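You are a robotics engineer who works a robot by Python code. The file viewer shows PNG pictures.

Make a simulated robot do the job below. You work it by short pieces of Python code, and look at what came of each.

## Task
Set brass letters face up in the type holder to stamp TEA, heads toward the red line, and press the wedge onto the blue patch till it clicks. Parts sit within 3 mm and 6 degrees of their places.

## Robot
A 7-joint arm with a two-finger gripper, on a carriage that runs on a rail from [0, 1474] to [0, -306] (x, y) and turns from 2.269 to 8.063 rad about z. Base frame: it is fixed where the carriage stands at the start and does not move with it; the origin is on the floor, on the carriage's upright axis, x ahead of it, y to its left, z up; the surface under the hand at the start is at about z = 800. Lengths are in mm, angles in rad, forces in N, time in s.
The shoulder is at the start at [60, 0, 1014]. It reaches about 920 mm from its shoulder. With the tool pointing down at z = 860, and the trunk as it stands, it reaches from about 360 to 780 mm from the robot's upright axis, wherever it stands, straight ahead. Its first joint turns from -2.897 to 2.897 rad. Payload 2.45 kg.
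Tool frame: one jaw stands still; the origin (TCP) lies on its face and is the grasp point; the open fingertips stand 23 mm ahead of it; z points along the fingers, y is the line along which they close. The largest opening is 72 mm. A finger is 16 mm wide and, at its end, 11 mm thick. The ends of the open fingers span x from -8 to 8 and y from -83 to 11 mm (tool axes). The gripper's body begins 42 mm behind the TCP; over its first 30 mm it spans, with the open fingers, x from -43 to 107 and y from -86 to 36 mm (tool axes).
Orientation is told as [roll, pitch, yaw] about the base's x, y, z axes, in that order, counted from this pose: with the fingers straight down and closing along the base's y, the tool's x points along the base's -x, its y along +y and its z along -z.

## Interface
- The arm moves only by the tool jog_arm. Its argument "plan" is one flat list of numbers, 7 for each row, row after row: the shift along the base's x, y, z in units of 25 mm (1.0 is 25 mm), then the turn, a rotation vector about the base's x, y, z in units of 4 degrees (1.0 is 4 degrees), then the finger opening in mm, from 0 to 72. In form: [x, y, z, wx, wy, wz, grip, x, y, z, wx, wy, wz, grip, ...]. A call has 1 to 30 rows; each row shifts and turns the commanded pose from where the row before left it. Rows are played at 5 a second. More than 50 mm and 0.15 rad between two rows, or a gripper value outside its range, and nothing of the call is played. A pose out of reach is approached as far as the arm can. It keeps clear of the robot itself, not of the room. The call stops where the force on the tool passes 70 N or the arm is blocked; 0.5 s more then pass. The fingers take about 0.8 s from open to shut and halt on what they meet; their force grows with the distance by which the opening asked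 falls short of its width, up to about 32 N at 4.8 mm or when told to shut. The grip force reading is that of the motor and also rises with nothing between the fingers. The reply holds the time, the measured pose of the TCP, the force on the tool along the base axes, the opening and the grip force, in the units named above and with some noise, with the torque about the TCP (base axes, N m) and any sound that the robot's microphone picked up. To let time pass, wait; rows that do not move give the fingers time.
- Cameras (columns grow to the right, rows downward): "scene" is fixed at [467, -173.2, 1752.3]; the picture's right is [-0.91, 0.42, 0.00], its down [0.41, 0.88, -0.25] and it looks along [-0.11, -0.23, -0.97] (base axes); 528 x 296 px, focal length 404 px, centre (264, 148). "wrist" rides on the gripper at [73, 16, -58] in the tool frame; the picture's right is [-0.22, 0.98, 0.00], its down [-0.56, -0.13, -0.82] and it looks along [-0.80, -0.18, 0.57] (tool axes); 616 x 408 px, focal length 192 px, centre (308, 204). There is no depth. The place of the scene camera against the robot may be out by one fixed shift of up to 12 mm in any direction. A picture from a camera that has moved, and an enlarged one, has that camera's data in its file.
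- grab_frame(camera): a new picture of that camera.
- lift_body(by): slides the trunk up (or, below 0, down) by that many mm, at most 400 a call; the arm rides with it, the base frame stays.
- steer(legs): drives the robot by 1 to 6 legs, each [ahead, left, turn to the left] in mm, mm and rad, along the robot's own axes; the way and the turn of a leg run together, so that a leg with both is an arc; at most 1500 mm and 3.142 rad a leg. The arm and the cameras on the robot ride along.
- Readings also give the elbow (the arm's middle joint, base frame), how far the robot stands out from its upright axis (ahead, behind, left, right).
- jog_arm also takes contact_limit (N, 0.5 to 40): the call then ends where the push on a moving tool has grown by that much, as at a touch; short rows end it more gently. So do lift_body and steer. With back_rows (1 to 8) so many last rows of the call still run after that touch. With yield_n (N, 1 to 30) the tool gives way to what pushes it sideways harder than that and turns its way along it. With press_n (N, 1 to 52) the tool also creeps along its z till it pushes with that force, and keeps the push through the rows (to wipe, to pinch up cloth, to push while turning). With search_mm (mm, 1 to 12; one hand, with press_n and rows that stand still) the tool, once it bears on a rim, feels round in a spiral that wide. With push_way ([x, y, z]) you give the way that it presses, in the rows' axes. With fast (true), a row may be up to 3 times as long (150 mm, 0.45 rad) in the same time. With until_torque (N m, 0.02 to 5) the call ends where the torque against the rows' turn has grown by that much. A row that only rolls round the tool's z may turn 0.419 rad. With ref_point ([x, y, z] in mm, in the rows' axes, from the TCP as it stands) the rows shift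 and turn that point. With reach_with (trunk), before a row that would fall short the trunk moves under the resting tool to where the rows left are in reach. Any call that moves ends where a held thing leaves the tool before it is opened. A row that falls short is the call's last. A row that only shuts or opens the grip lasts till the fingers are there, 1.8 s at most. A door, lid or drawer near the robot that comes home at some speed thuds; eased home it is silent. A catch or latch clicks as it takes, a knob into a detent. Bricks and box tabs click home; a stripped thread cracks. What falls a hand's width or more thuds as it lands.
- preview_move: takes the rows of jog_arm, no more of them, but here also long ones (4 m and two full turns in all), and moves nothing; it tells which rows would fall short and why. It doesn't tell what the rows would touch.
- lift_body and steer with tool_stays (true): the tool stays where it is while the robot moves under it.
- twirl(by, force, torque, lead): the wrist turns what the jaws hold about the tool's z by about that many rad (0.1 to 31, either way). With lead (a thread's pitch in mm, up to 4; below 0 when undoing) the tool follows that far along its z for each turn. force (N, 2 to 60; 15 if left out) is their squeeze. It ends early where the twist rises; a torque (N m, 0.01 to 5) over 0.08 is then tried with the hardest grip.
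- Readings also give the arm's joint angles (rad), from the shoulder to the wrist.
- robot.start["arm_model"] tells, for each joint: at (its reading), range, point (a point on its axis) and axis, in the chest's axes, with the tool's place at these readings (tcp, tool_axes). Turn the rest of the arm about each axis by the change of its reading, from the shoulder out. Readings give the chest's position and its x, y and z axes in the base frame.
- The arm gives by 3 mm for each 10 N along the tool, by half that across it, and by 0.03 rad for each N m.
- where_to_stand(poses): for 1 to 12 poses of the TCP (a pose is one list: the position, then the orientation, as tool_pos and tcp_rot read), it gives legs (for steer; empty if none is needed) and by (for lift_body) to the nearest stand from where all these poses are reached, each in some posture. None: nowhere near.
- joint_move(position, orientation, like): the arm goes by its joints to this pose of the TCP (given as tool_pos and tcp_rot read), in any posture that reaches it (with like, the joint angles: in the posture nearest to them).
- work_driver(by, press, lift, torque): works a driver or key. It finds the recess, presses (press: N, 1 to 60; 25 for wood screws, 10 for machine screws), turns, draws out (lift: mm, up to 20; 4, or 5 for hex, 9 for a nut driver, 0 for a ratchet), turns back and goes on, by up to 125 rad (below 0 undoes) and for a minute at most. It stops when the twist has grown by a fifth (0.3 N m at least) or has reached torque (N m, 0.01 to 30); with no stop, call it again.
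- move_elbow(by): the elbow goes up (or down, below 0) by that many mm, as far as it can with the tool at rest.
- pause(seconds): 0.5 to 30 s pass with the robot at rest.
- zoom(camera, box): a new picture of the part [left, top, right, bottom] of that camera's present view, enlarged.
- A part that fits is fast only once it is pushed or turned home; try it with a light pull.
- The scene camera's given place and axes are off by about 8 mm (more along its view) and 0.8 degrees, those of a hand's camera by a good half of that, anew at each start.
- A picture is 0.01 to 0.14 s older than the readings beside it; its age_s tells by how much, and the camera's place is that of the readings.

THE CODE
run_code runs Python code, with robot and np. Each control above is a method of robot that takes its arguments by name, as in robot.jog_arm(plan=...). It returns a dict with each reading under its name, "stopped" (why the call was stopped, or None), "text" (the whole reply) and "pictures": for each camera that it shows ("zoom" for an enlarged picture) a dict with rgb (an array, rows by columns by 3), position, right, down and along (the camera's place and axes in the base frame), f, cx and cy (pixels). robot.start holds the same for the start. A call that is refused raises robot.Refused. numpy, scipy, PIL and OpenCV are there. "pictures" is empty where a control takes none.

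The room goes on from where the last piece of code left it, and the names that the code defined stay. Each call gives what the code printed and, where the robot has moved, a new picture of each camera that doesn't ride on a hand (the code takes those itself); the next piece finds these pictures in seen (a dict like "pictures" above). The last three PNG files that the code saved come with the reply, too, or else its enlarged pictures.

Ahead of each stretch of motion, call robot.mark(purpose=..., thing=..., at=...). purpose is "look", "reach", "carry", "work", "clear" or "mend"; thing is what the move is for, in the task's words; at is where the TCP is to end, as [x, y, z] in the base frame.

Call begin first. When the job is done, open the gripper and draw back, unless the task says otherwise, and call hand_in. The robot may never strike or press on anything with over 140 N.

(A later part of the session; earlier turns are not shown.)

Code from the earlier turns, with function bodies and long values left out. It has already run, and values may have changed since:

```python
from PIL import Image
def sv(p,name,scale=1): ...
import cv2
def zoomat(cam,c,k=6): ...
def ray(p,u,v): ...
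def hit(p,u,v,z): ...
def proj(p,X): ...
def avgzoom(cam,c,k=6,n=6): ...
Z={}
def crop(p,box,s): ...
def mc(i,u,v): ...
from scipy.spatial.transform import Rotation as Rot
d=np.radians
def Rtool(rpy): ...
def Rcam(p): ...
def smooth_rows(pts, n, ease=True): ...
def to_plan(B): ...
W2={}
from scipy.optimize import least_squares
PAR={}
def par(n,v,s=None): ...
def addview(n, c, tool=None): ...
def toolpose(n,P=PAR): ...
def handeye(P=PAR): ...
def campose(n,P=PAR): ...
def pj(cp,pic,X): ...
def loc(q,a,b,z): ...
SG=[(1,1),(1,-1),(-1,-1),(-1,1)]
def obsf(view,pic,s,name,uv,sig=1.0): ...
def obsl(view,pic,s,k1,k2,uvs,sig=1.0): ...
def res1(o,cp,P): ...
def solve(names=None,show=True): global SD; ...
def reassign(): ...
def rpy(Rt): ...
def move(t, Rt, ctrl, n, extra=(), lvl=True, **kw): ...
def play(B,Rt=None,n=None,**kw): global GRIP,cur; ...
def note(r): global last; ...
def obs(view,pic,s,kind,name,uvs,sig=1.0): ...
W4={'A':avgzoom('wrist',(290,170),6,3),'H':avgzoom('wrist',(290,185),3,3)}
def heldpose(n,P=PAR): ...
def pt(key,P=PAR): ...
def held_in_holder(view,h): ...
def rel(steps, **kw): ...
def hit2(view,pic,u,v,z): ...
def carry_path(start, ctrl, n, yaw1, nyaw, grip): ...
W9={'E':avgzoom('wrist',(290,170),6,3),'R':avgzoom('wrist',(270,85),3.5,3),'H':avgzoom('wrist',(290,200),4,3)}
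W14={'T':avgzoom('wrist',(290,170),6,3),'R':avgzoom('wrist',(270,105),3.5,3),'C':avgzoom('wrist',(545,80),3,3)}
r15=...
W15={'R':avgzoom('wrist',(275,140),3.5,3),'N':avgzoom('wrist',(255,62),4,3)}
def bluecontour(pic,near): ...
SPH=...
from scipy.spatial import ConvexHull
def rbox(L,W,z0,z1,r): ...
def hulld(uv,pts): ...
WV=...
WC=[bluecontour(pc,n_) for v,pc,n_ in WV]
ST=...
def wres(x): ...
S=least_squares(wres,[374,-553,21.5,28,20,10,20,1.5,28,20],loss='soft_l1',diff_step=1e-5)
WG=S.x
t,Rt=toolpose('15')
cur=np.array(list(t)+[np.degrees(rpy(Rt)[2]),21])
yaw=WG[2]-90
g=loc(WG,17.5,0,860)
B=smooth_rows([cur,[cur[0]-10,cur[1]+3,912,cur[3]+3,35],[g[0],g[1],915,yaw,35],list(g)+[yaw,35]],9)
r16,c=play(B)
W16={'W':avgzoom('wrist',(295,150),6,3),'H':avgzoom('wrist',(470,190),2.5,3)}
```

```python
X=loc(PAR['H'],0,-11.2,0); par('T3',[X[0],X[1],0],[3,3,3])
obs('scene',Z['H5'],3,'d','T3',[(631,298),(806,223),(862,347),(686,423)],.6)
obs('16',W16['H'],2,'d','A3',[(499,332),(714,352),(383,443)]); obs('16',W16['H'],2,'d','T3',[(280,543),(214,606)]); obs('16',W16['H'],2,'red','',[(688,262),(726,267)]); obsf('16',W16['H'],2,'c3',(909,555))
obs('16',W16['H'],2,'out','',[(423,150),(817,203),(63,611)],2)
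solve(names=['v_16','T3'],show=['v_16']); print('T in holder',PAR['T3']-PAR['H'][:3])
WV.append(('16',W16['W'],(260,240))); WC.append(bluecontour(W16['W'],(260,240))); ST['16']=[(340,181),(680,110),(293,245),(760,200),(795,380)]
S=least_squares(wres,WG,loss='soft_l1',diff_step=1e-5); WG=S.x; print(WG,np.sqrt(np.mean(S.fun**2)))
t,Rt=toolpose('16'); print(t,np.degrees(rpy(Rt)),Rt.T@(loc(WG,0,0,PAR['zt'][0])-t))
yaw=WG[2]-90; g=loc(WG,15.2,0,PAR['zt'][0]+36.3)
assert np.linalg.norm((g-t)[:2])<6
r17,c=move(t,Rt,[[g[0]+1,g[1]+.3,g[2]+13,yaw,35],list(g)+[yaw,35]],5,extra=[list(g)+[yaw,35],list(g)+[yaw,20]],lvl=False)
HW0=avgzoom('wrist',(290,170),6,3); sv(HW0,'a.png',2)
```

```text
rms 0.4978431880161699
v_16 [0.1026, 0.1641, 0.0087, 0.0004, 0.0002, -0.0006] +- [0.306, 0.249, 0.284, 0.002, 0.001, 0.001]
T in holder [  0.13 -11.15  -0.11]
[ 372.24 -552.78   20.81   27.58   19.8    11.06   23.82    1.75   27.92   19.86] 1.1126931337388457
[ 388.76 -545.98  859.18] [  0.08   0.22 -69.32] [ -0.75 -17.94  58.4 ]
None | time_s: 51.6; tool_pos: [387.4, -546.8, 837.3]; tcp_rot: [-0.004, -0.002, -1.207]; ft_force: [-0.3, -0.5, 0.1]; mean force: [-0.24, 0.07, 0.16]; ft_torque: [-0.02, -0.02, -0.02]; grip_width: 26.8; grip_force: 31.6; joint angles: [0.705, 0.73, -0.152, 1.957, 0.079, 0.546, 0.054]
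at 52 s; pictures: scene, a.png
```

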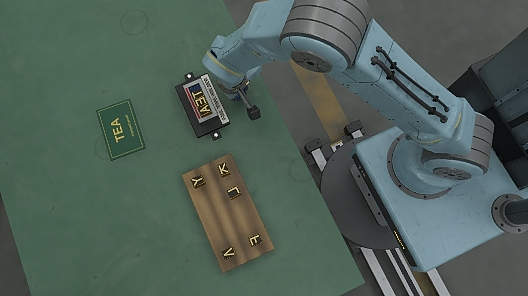

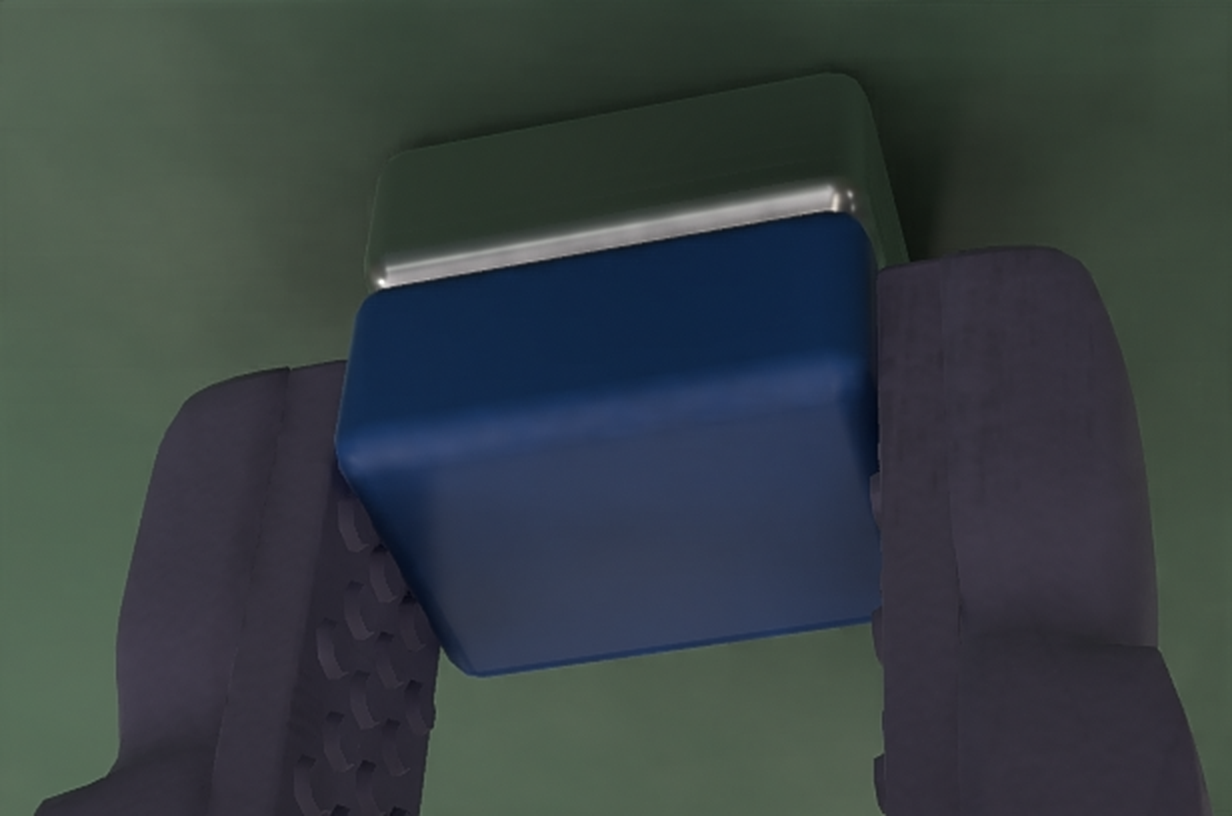

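```python
H=PAR['H']
B,P=carry_path(cur,[[WG[0],WG[1],925],loc(H,-55,-28,930),loc(H,0,-41,925),loc(H,0,-35,880.5)],14,-90+H[2],10,20)
print(np.c_[P,B[:,3]])
robot.mark(purpose='carry',thing='wedge',at=loc(H,13.4,-33.2,872).tolist())
r18,c=play(B); addview('18',c,r18)
W18={'W':avgzoom('wrist',(290,170),6,3),'R':avgzoom('wrist',(265,75),2.7,3)}; Z['H6']=avgzoom('scene',(200,96),6)
sv(W18['W'],'a.png',2); sv(W18['R'],'b.png',2); sv(Z['H6'],'c.png',3)
```

```text
[[ 373.64 -552.25  837.05  -69.19]
 [ 373.88 -552.77  851.28  -69.59]
 [ 375.57 -554.61  867.3   -71.36]
 [ 379.43 -558.17  883.03  -74.02]
 [ 385.9  -563.49  896.82  -76.68]
 [ 395.   -570.19  907.62  -79.34]
 [ 406.31 -577.61  914.91  -82.  ]
 [ 419.   -584.96  918.6   -84.65]
 [ 432.02 -591.49  918.89  -87.31]
 [ 444.19 -596.64  916.19  -89.09]
 [ 454.49 -600.13  911.02  -89.97]
 [ 462.23 -601.99  904.    -89.97]
 [ 467.15 -602.49  895.92  -89.97]
 [ 469.54 -602.08  887.73  -89.97]
 [ 470.13 -601.26  880.5   -89.97]]
None | time_s: 54.9; tool_pos: [483.3, -599.7, 878.8]; tcp_rot: [-0.002, -0.003, -1.57]; ft_force: [0.3, -0.5, -0.3]; ft_torque: [0.01, -0.04, 0.0]; grip_width: 26.8; grip_force: 31.1; joint angles: [0.581, 0.846, -0.293, 1.517, 0.044, 0.96, 0.333]
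at 55 s; pictures: scene, a.png, b.png, c.png
```

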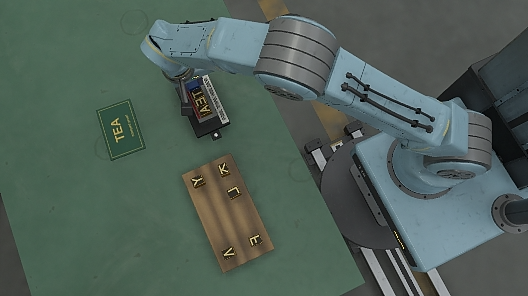

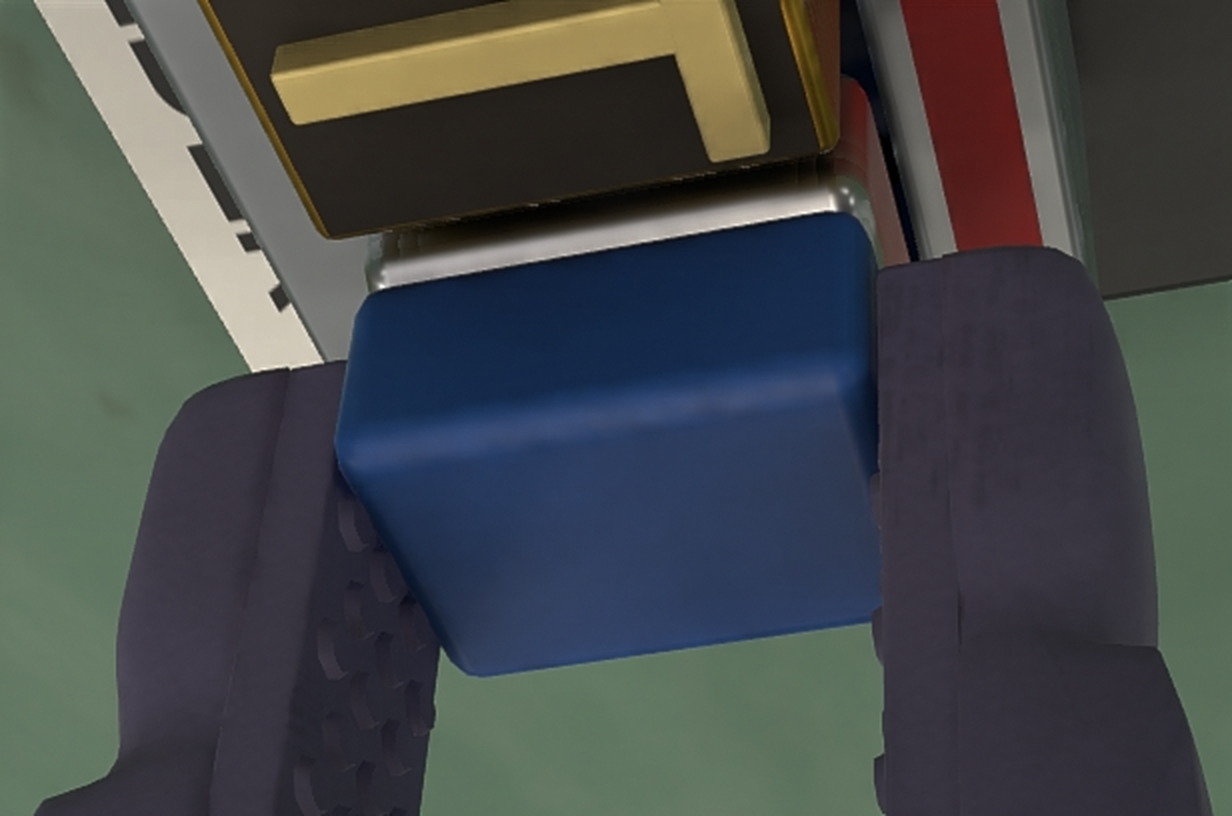

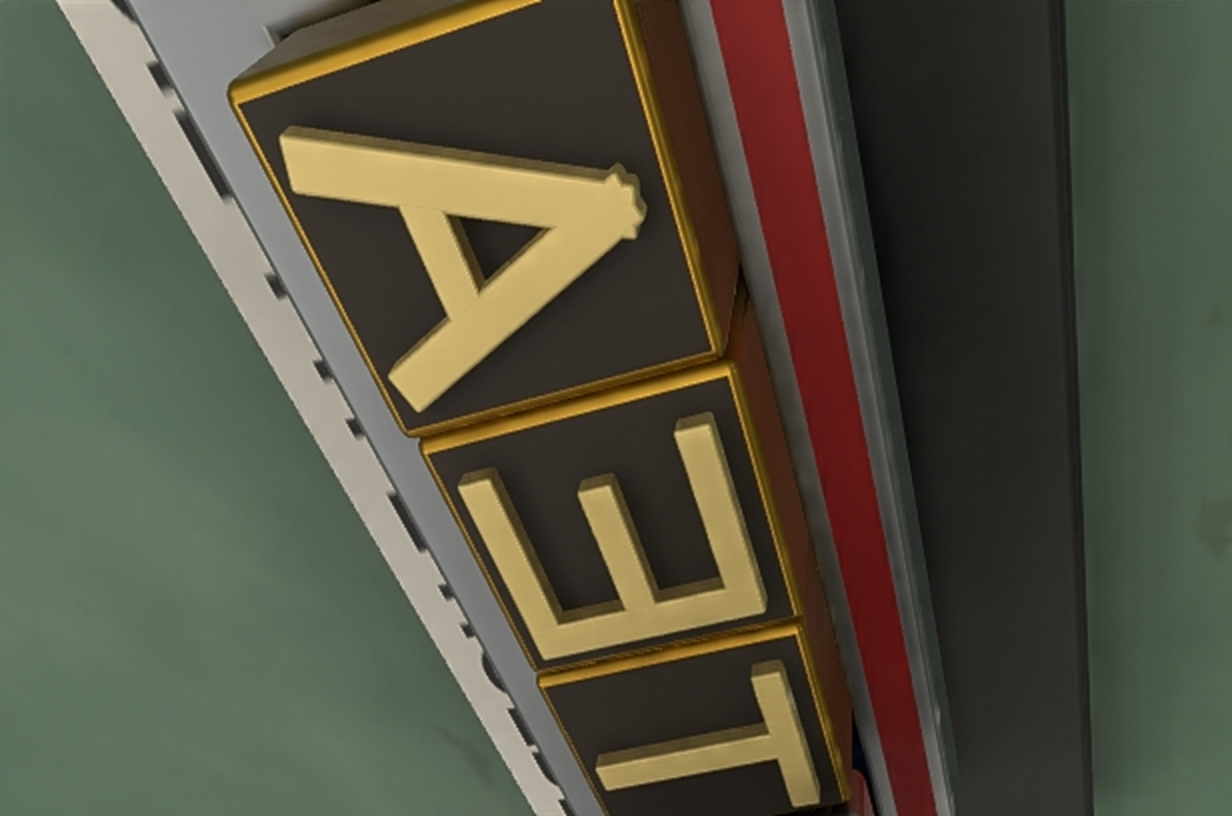

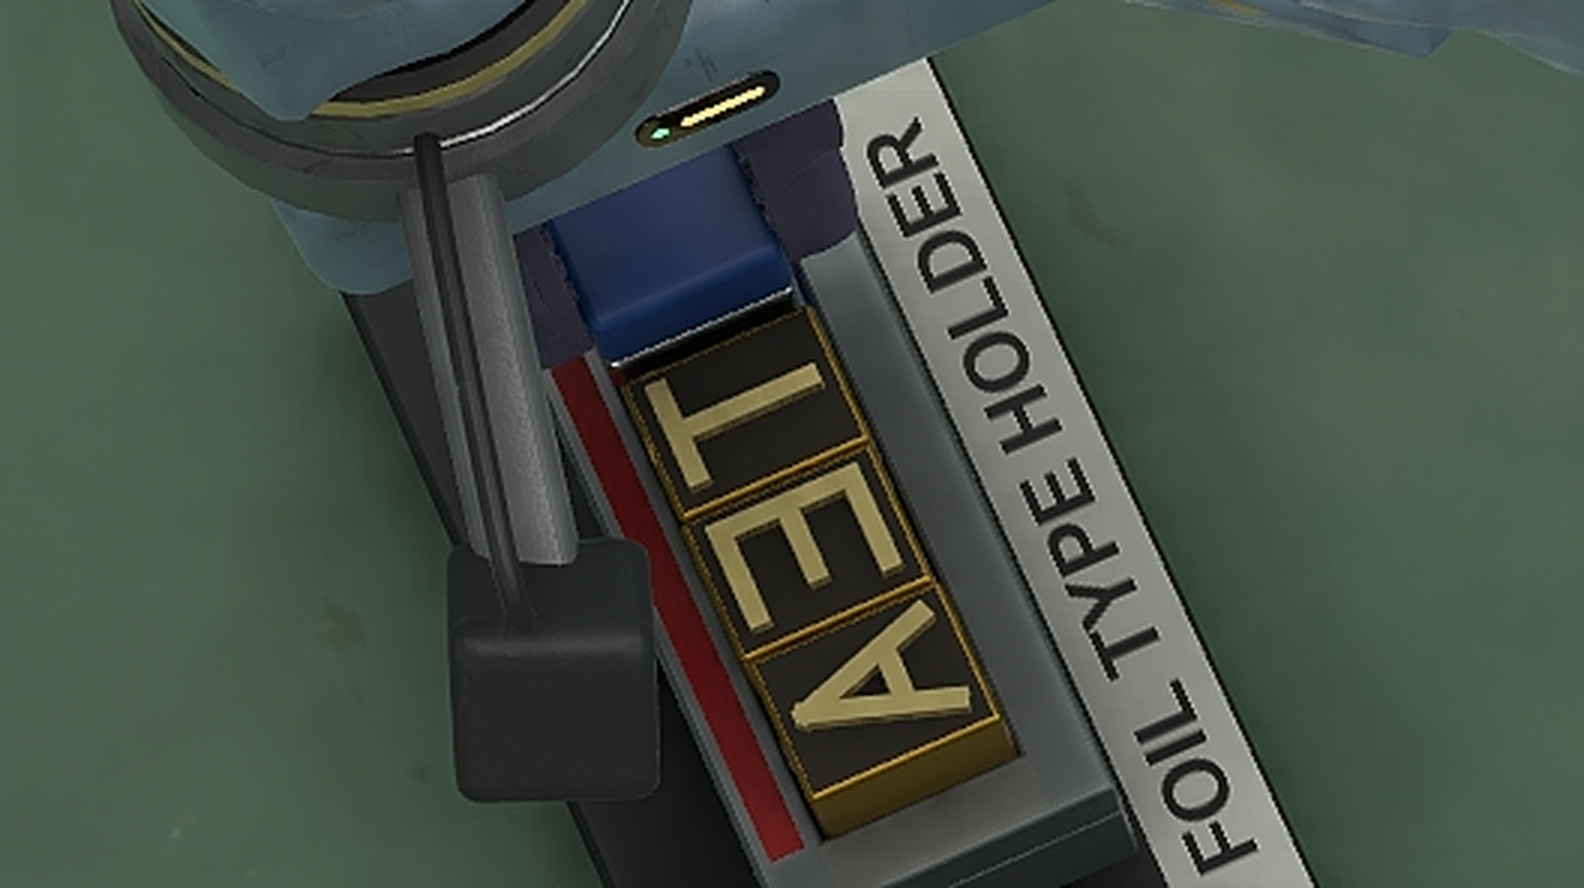

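```python
obs('18',W18['R'],2,'d','A3',[(238,106),(712,351),(412,430)]); obs('18',W18['R'],2,'d','E3',[(428,455),(729,375),(793,615),(536,668)]); obs('18',W18['R'],2,'d','T3',[(545,688),(796,634)])
obs('18',W18['W'],2,'d','T3',[(331,237),(820,150)])
obsl('18',W18['W'],2,('red','',0),('red','',1),[(1042,246),(994,2)]); obsl('18',W18['W'],2,('red','',3),('red','',2),[(958,250),(899,2)])
solve(names=['v_18','T3'],show=['v_18']); print('T in holder',PAR['T3']-PAR['H'][:3])
bc=bluecontour(HW0,(300,240)); bc=bc[(bc[:,0]<432)&~((bc[:,0]<228)&(bc[:,1]>235))]
stp=np.array([(420,149),(800,77),(372,215),(885,165),(904,245)])/2
def hres(x):
    Rh=cv2.Rodrigues(x[3:].copy())[0]; M_=np.array([[0,1,0],[1,0,0],[0,0,-1.]])
    X=rbox(*WG[3:8])@M_@Rh.T+x[:3]; Y=rbox(WG[8],WG[9],0,WG[5],WG[7])@M_@Rh.T+x[:3]
    cp=campose('tool')
    return np.concatenate([hulld(pj(cp,HW0,X),bc)/2,hulld(pj(cp,HW0,Y),stp),(x-[0,-13.4,36.2,-.002,-.003,0])/[1,.4,.6,.003,.004,.002]])
S=least_squares(hres,[0.01,-13.4,36.2,-.002,-.003,0.001],loss='soft_l1',x_scale=[1,1,1,.01,.01,.01]); print(np.round(S.x,4).tolist(),np.sqrt(np.mean(S.fun**2)))
par('hW',S.x,[.01]*6); q=held_in_holder('18','hW')
t,Rt=toolpose('18'); o,Rh=heldpose('hW'); M_=np.array([[0,1,0],[1,0,0],[0,0,-1.]])
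im=np.array(crop(Z['H6'],(150,30,310,150),8))
for X in (rbox(*WG[3:8]),rbox(WG[8],WG[9],0,WG[5],WG[7])):
    uv=(pj(campose('scene'),Z['H6'],(X@M_@Rh.T+o)@Rt.T+t)-[150,30])*8; h=ConvexHull(uv); cv2.polylines(im,[uv[h.vertices].round().astype(np.int32)],True,(0,255,0),1)
Image.fromarray(im).save('a.png')
```

```text
rms 0.506554525157296
v_18 [0.5091, -0.1497, 0.6301, 0.0008, -0.0004, 0.0007] +- [0.089, 0.085, 0.185, 0.002, 0.002, 0.001]
T in holder [  0.13 -11.16  -0.06]
[0.2091, -13.5963, 37.0511, -0.0034, -0.0038, -0.0002] 9.26791735301036
tool [ 484.39 -600.54  880.57] [ -0.1   -0.02 -89.89] held bottom centre in holder [  0.6  -34.11   2.95] held rpy [  0.09  -0.24 -89.91]
at 55 s; pictures: a.png
```

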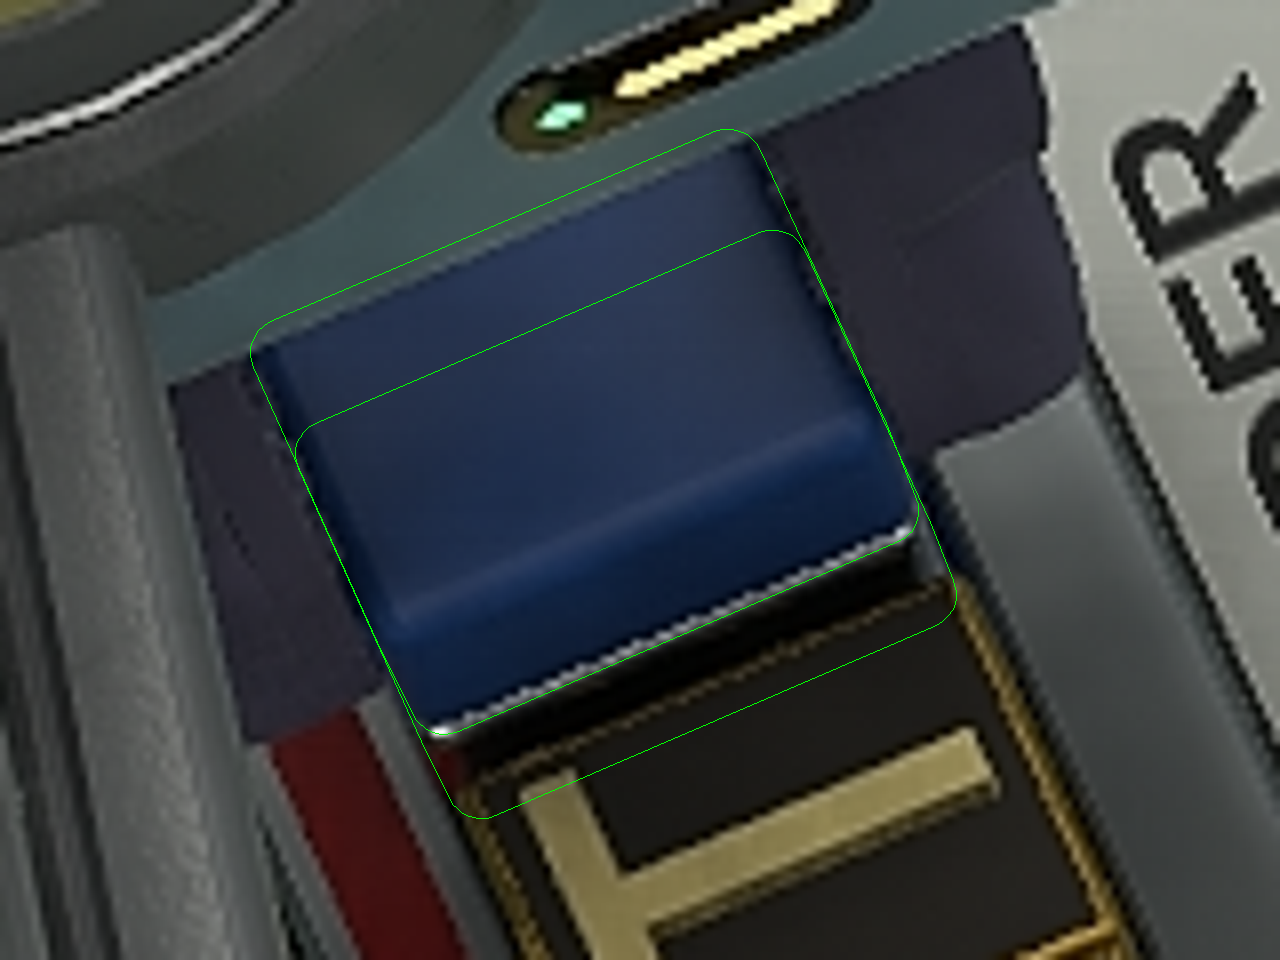

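```python
cur=np.array(list(t)+[np.degrees(rpy(Rt)[2]),20])
r19,c=rel([[-.45,.7,-1.6,-.1,20],[0,0,-2,0,20],[0,0,-2,0,20],[0,0,-2,0,20],[0,0,-2,0,20],[0,0,-1.8,0,20],[0,0,-1.6,0,20]],contact_limit=5)
addview('19',c,r19)
W19={'R':avgzoom('wrist',(280,145),3.5,3)}; Z['H7']=avgzoom('scene',(200,96),6)
sv(W19['R'],'a.png',2); sv(Z['H7'],'c.png',3)
```

```text
None | time_s: 56.5; tool_pos: [483.8, -600.2, 869.5]; tcp_rot: [-0.002, -0.001, -1.568]; ft_force: [0.3, 2.0, 3.1]; ft_torque: [0.05, 0.04, -0.03]; grip_width: 26.8; grip_force: 31.0; joint angles: [0.586, 0.862, -0.286, 1.522, 0.056, 0.935, 0.335]
at 57 s; pictures: scene, a.png, c.png
```

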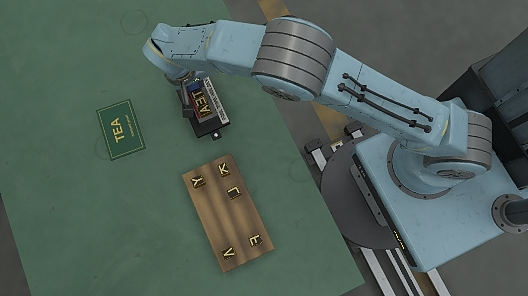

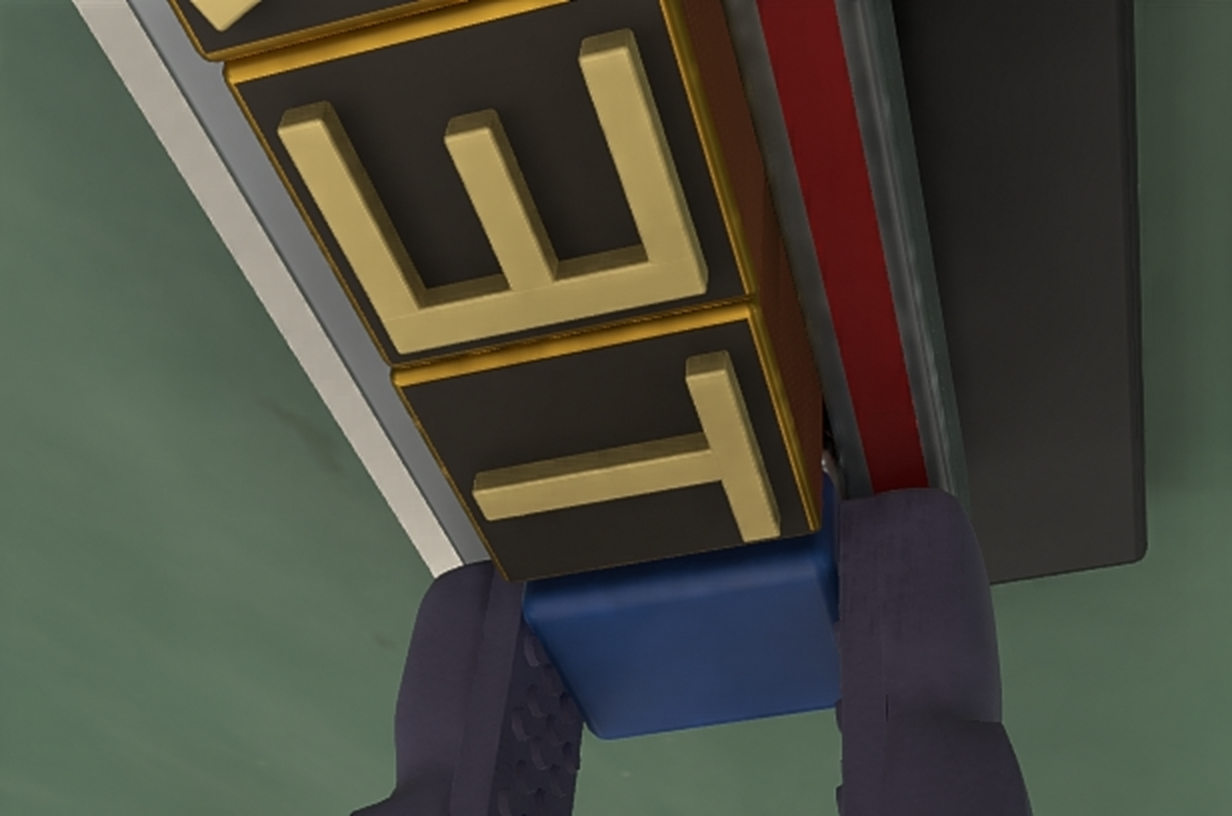

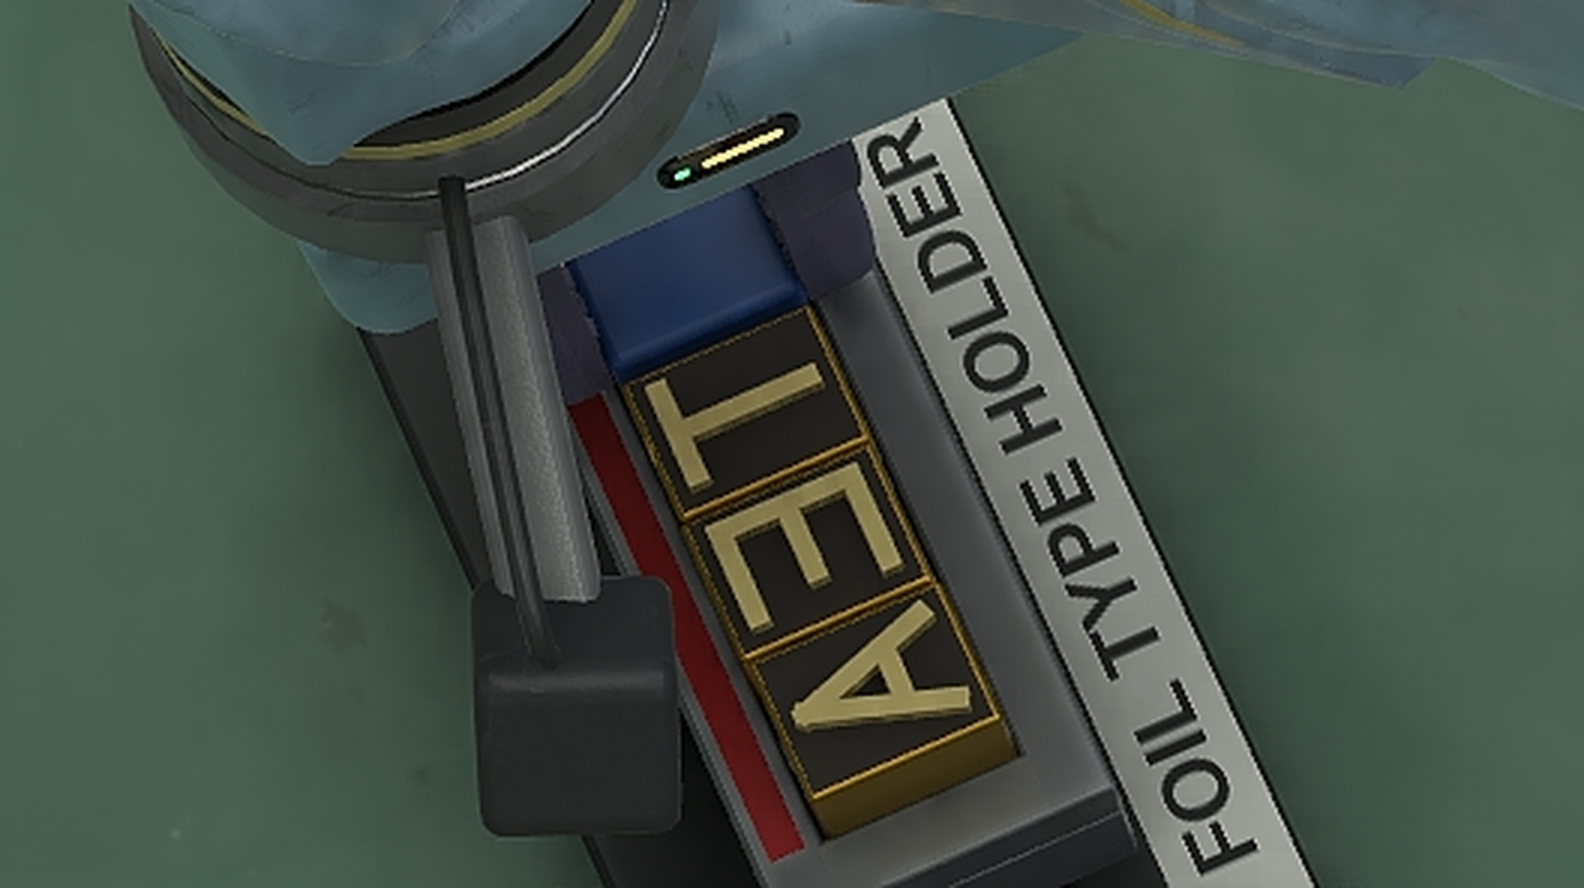

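```python
obs('19',W19['R'],2,'d','E3',[(234,85),(744,295),(391,363)]); obs('19',W19['R'],2,'d','T3',[(400,387),(746,319),(810,531),(512,581)])
obsl('19',W19['R'],2,('red','',0),('red','',1),[(928,487),(839,2)]); obsl('19',W19['R'],2,('red','',3),('red','',2),[(873,492),(754,2)])
solve(names=['v_19'],show=False); q=held_in_holder('19','hW')
robot.mark(purpose='work',thing='wedge',at=[483.8,-599.9,867.5])
r20,c=rel([[0,.2,-1.2,0,20]]+[[0,0,-1.2,0,20]]*4+[[0,0,0,0,20]]*2,contact_limit=25)
print(r20['text'])
addview('20',c,r20)
W20={'R':avgzoom('wrist',(280,145),3.5,3)}
sv(W20['R'],'a.png',2)
```

```text
rms 0.5170512583479316
  big 19 ('line', ('red', '', 0), ('red', '', 1)) [-2.69]
tool [ 484.03 -599.87  869.01] [ -0.1    0.02 -89.87] held bottom centre in holder [  0.24 -33.42  -8.6 ] held rpy [  0.09  -0.19 -89.88]
None | time_s: 58.1; tool_pos: [484.1, -599.9, 868.1]; tcp_rot: [-0.002, -0.003, -1.57]; ft_force: [0.0, 2.0, 13.1]; mean force: [-0.51, 2.2, 13.16]; ft_torque: [0.11, 0.08, -0.02]; grip_width: 26.8; grip_force: 31.4; joint angles: [0.583, 0.866, -0.288, 1.522, 0.058, 0.93, 0.339]; heard: snap
time_s: 58.1
tool_pos: [484.1, -599.9, 868.1]
tcp_rot: [-0.002, -0.003, -1.57]
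ft_force: [0.0, 2.0, 13.1]
mean force: [-0.51, 2.2, 13.16]
ft_torque: [0.11, 0.08, -0.02]
grip_width: 26.8
grip_force: 31.4
joint angles: [0.583, 0.866, -0.288, 1.522, 0.058, 0.93, 0.339]
elbow: [331.0, -388.6, 1249.7]
joints allow a turn about the tool's z of: [4.189, -4.014]
trunk travel left (down, up): [-496.0, 94.0]
robot x, y, heading: [-1.0, -199.0, 0.007]
stands out: [543.0, 228.0, 1884.0, 460.0]
chest position: [-0.1, -200.2, 1014.8]
chest axes: [[1.0, 0.003, 0.0006], [-0.003, 1.0, -0.0006], [-0.0006, 0.0006, 1.0]]
heard: snap
at 58 s; pictures: scene, a.png
```

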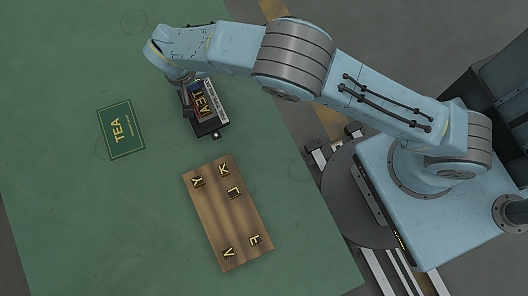

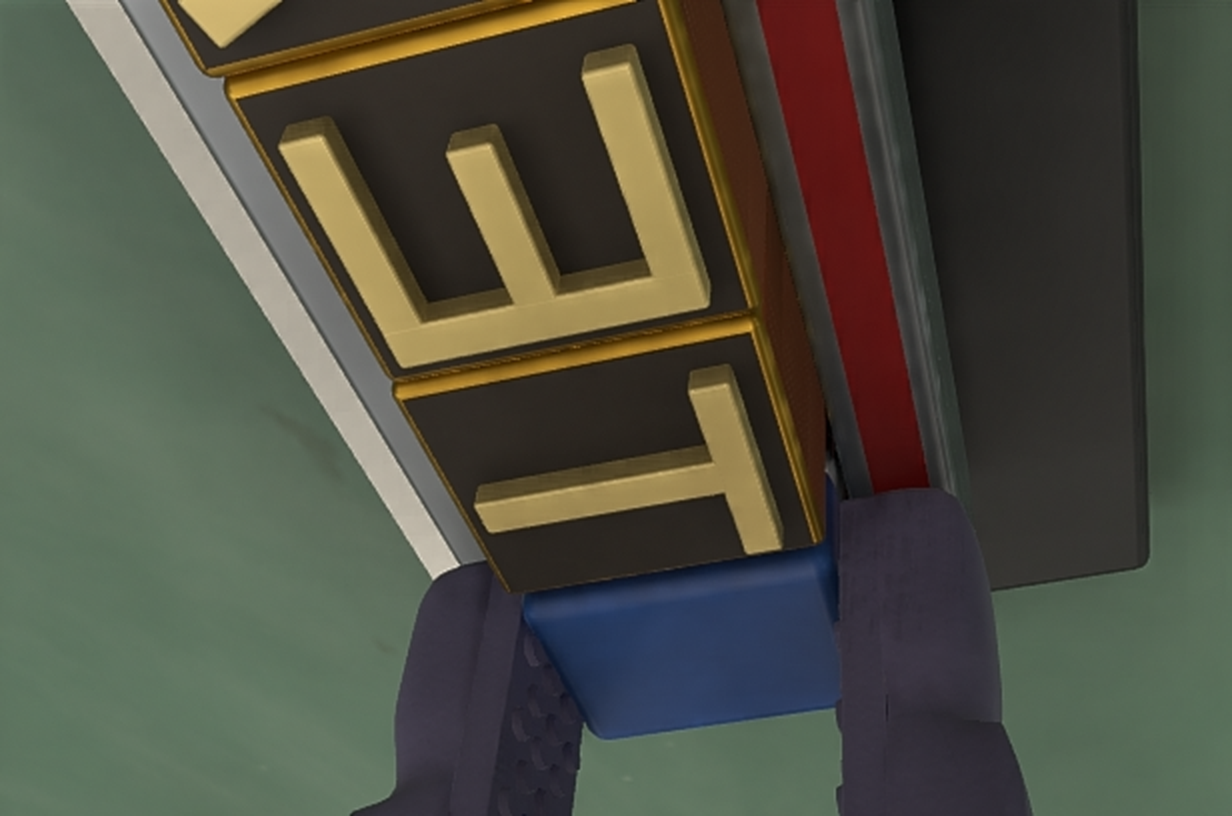

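```python
obs('20',W20['R'],2,'d','E3',[(236,99),(747,308),(394,377)]); obs('20',W20['R'],2,'d','T3',[(402,401),(749,332),(813,543),(514,593)])
obsl('20',W20['R'],2,('red','',0),('red','',1),[(930,487),(835,2)]); obsl('20',W20['R'],2,('red','',3),('red','',2),[(873,492),(754,2)])
solve(names=['v_20'],show=False); q=held_in_holder('20','hW')
r21,c=rel([[0,.3,2.5,0,20],[0,.2,2.2,0,20],[0,0,1.6,0,20],[0,0,1.1,0,20]]+[[0,0,0,0,20]]*3)
W21={'R':avgzoom('wrist',(280,145),3.5,3)}; sv(W21['R'],'a.png',2)
```

```text
rms 0.5163759054662793
  big 19 ('line', ('red', '', 0), ('red', '', 1)) [-2.69]
tool [ 483.87 -599.43  868.1 ] [ -0.09  -0.09 -89.92] held bottom centre in holder [  0.09 -33.04  -9.52] held rpy [  0.1   -0.31 -89.93]
None | time_s: 59.6; tool_pos: [484.1, -599.9, 868.1]; tcp_rot: [-0.002, -0.003, -1.57]; ft_force: [-0.9, -0.3, -3.3]; mean force: [-0.32, 0.05, -2.82]; ft_torque: [0.04, -0.08, 0.02]; grip_width: 26.8; grip_force: 31.3; joint angles: [0.583, 0.862, -0.288, 1.527, 0.059, 0.929, 0.337]
at 60 s; pictures: scene, a.png
```

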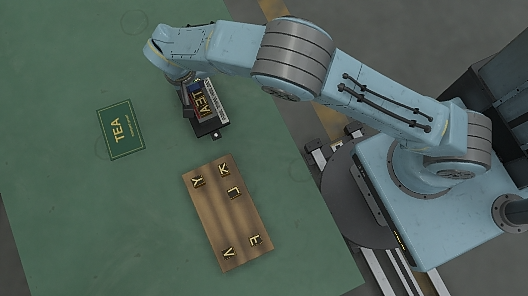

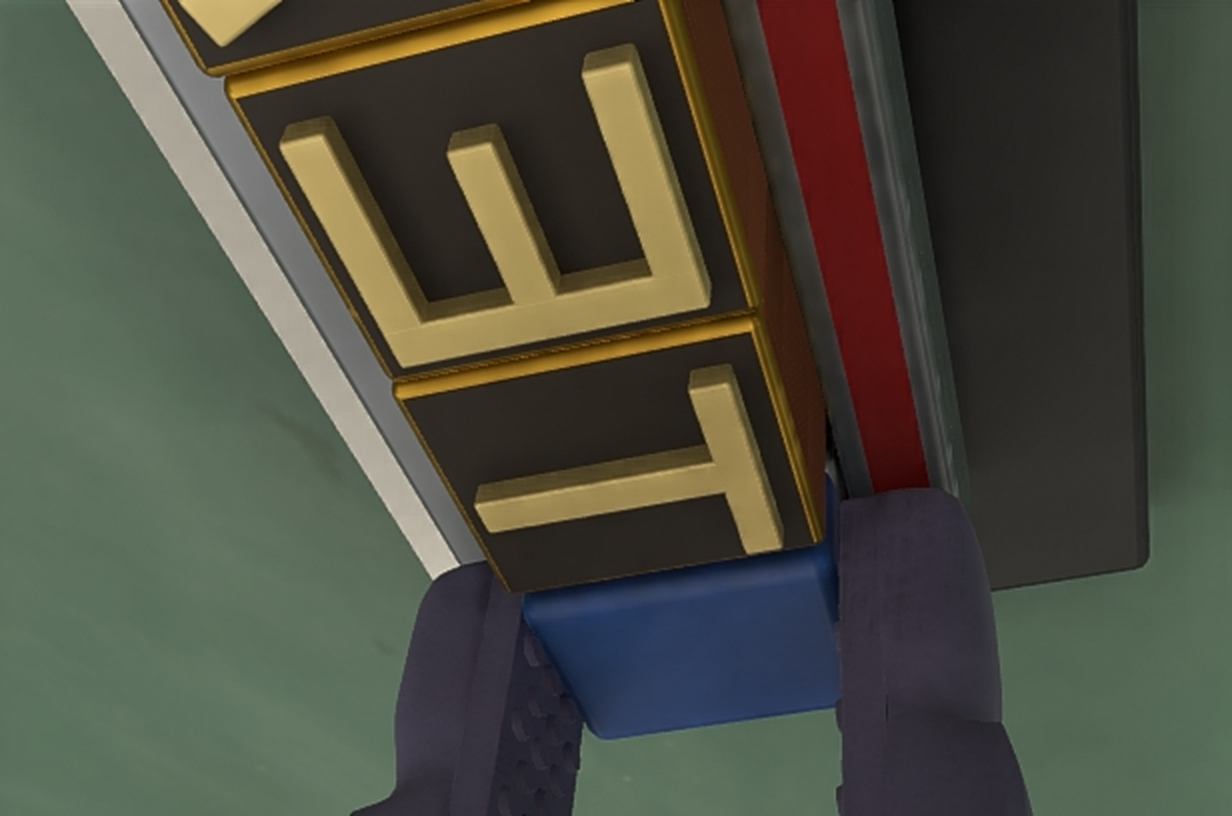

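```python
robot.mark(purpose='clear',thing='wedge',at=[485.5,-599.5,975])
r22,c=rel([[0,0,0,0,35],[1.2,0,1,0,35],[.3,0,8,0,40],[0,0,18,0,48],[0,0,26,0,56],[0,0,26,0,60],[0,0,18,0,60],[0,0,9,0,60]])
addview('22',c,r22)
W22=avgzoom('wrist',(275,75),3.2,3); Z['H8']=avgzoom('scene',(200,101),6)
sv(W22,'a.png',2); sv(Z['H8'],'b.png',3)
sv(robot.zoom(camera='scene',box=[80,60,320,280])['pictures']['zoom'],'c.png',2)
```

```text
None | time_s: 61.8; tool_pos: [484.6, -599.8, 975.0]; tcp_rot: [0.0, -0.004, -1.57]; ft_force: [0.4, 0.1, -0.9]; ft_torque: [-0.02, -0.02, 0.0]; grip_width: 59.7; grip_force: 0.1; joint angles: [0.559, 0.719, -0.335, 1.449, -0.072, 1.19, 0.297]
at 62 s; pictures: scene, a.png, b.png, c.png
```

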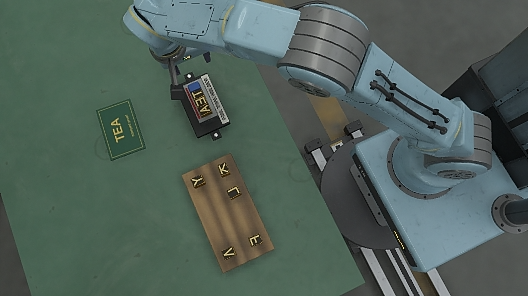

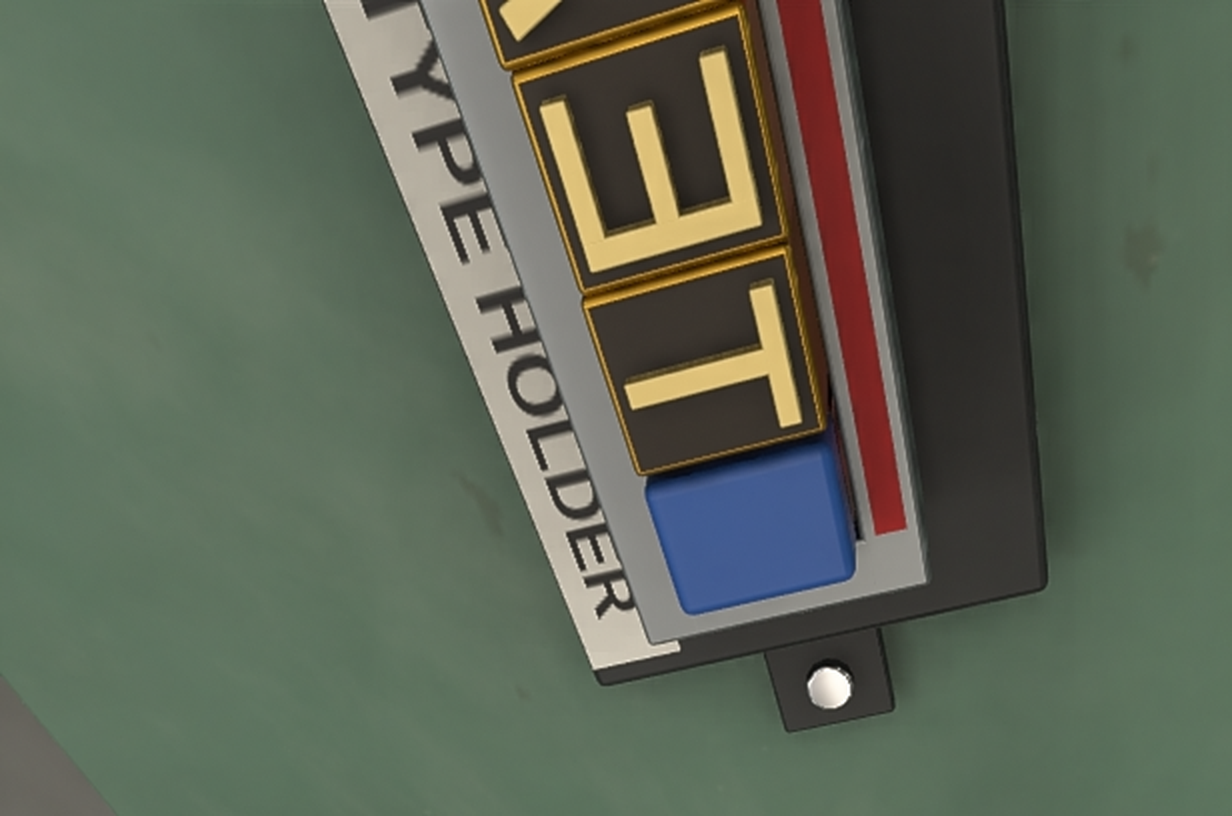

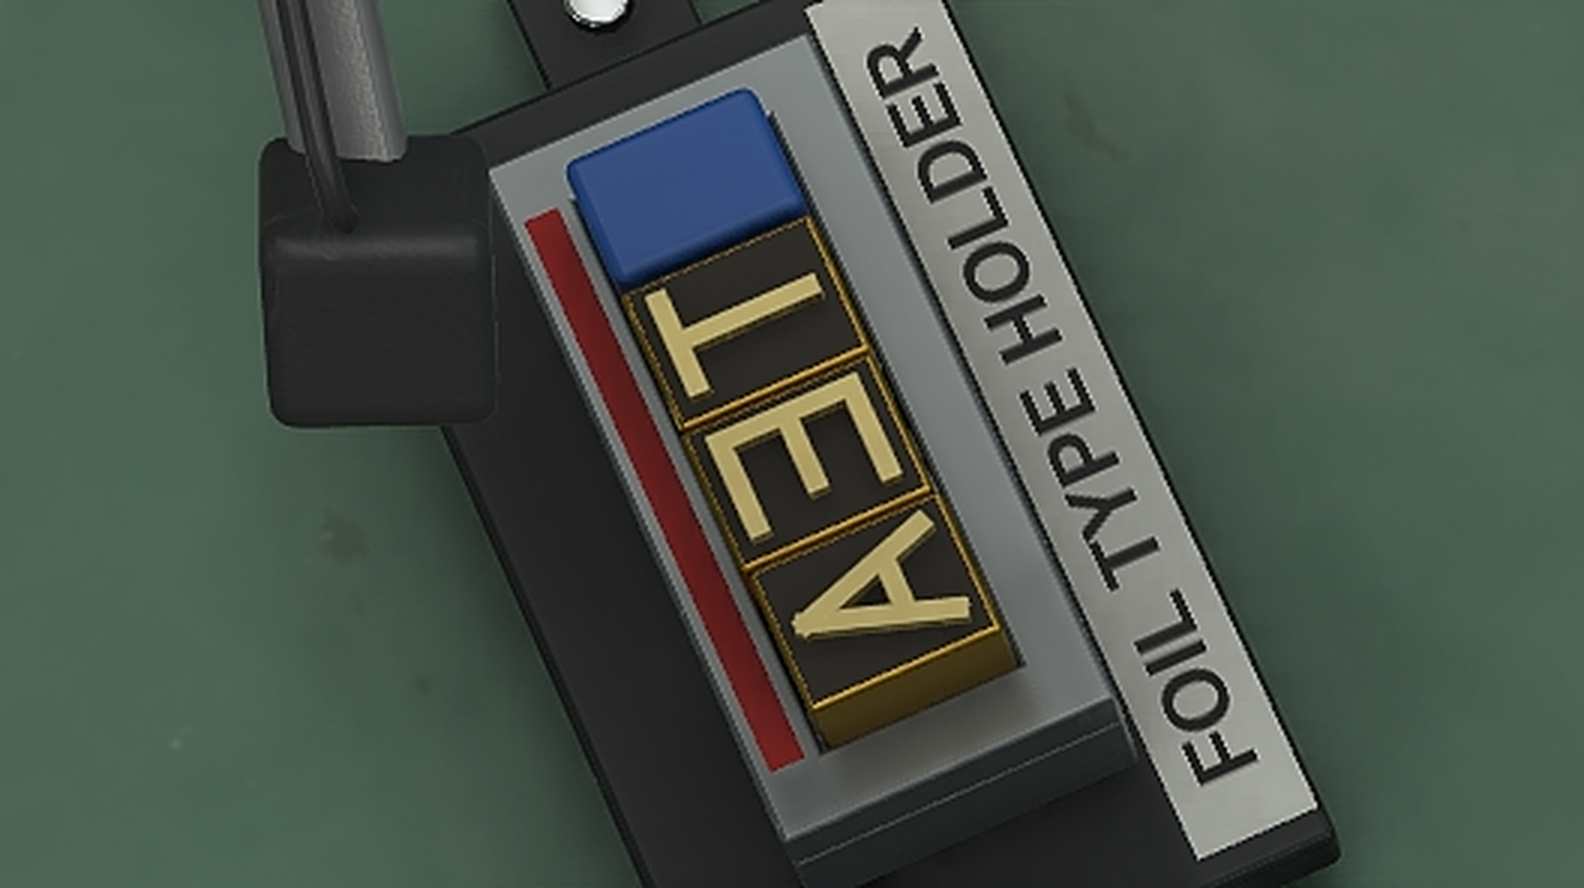

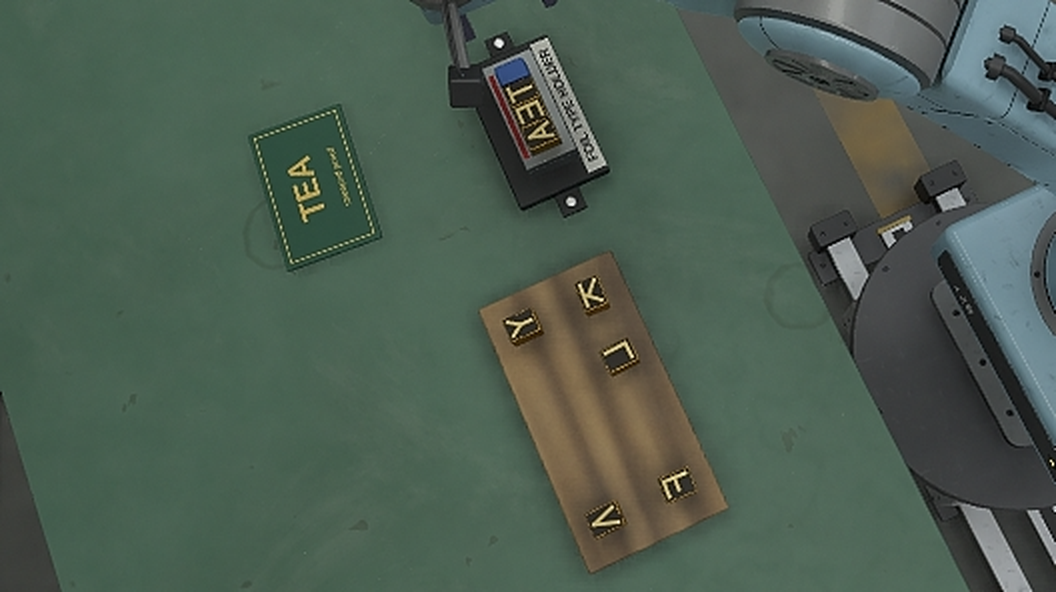

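Request:
hand_in()

```text
Handed in.
```

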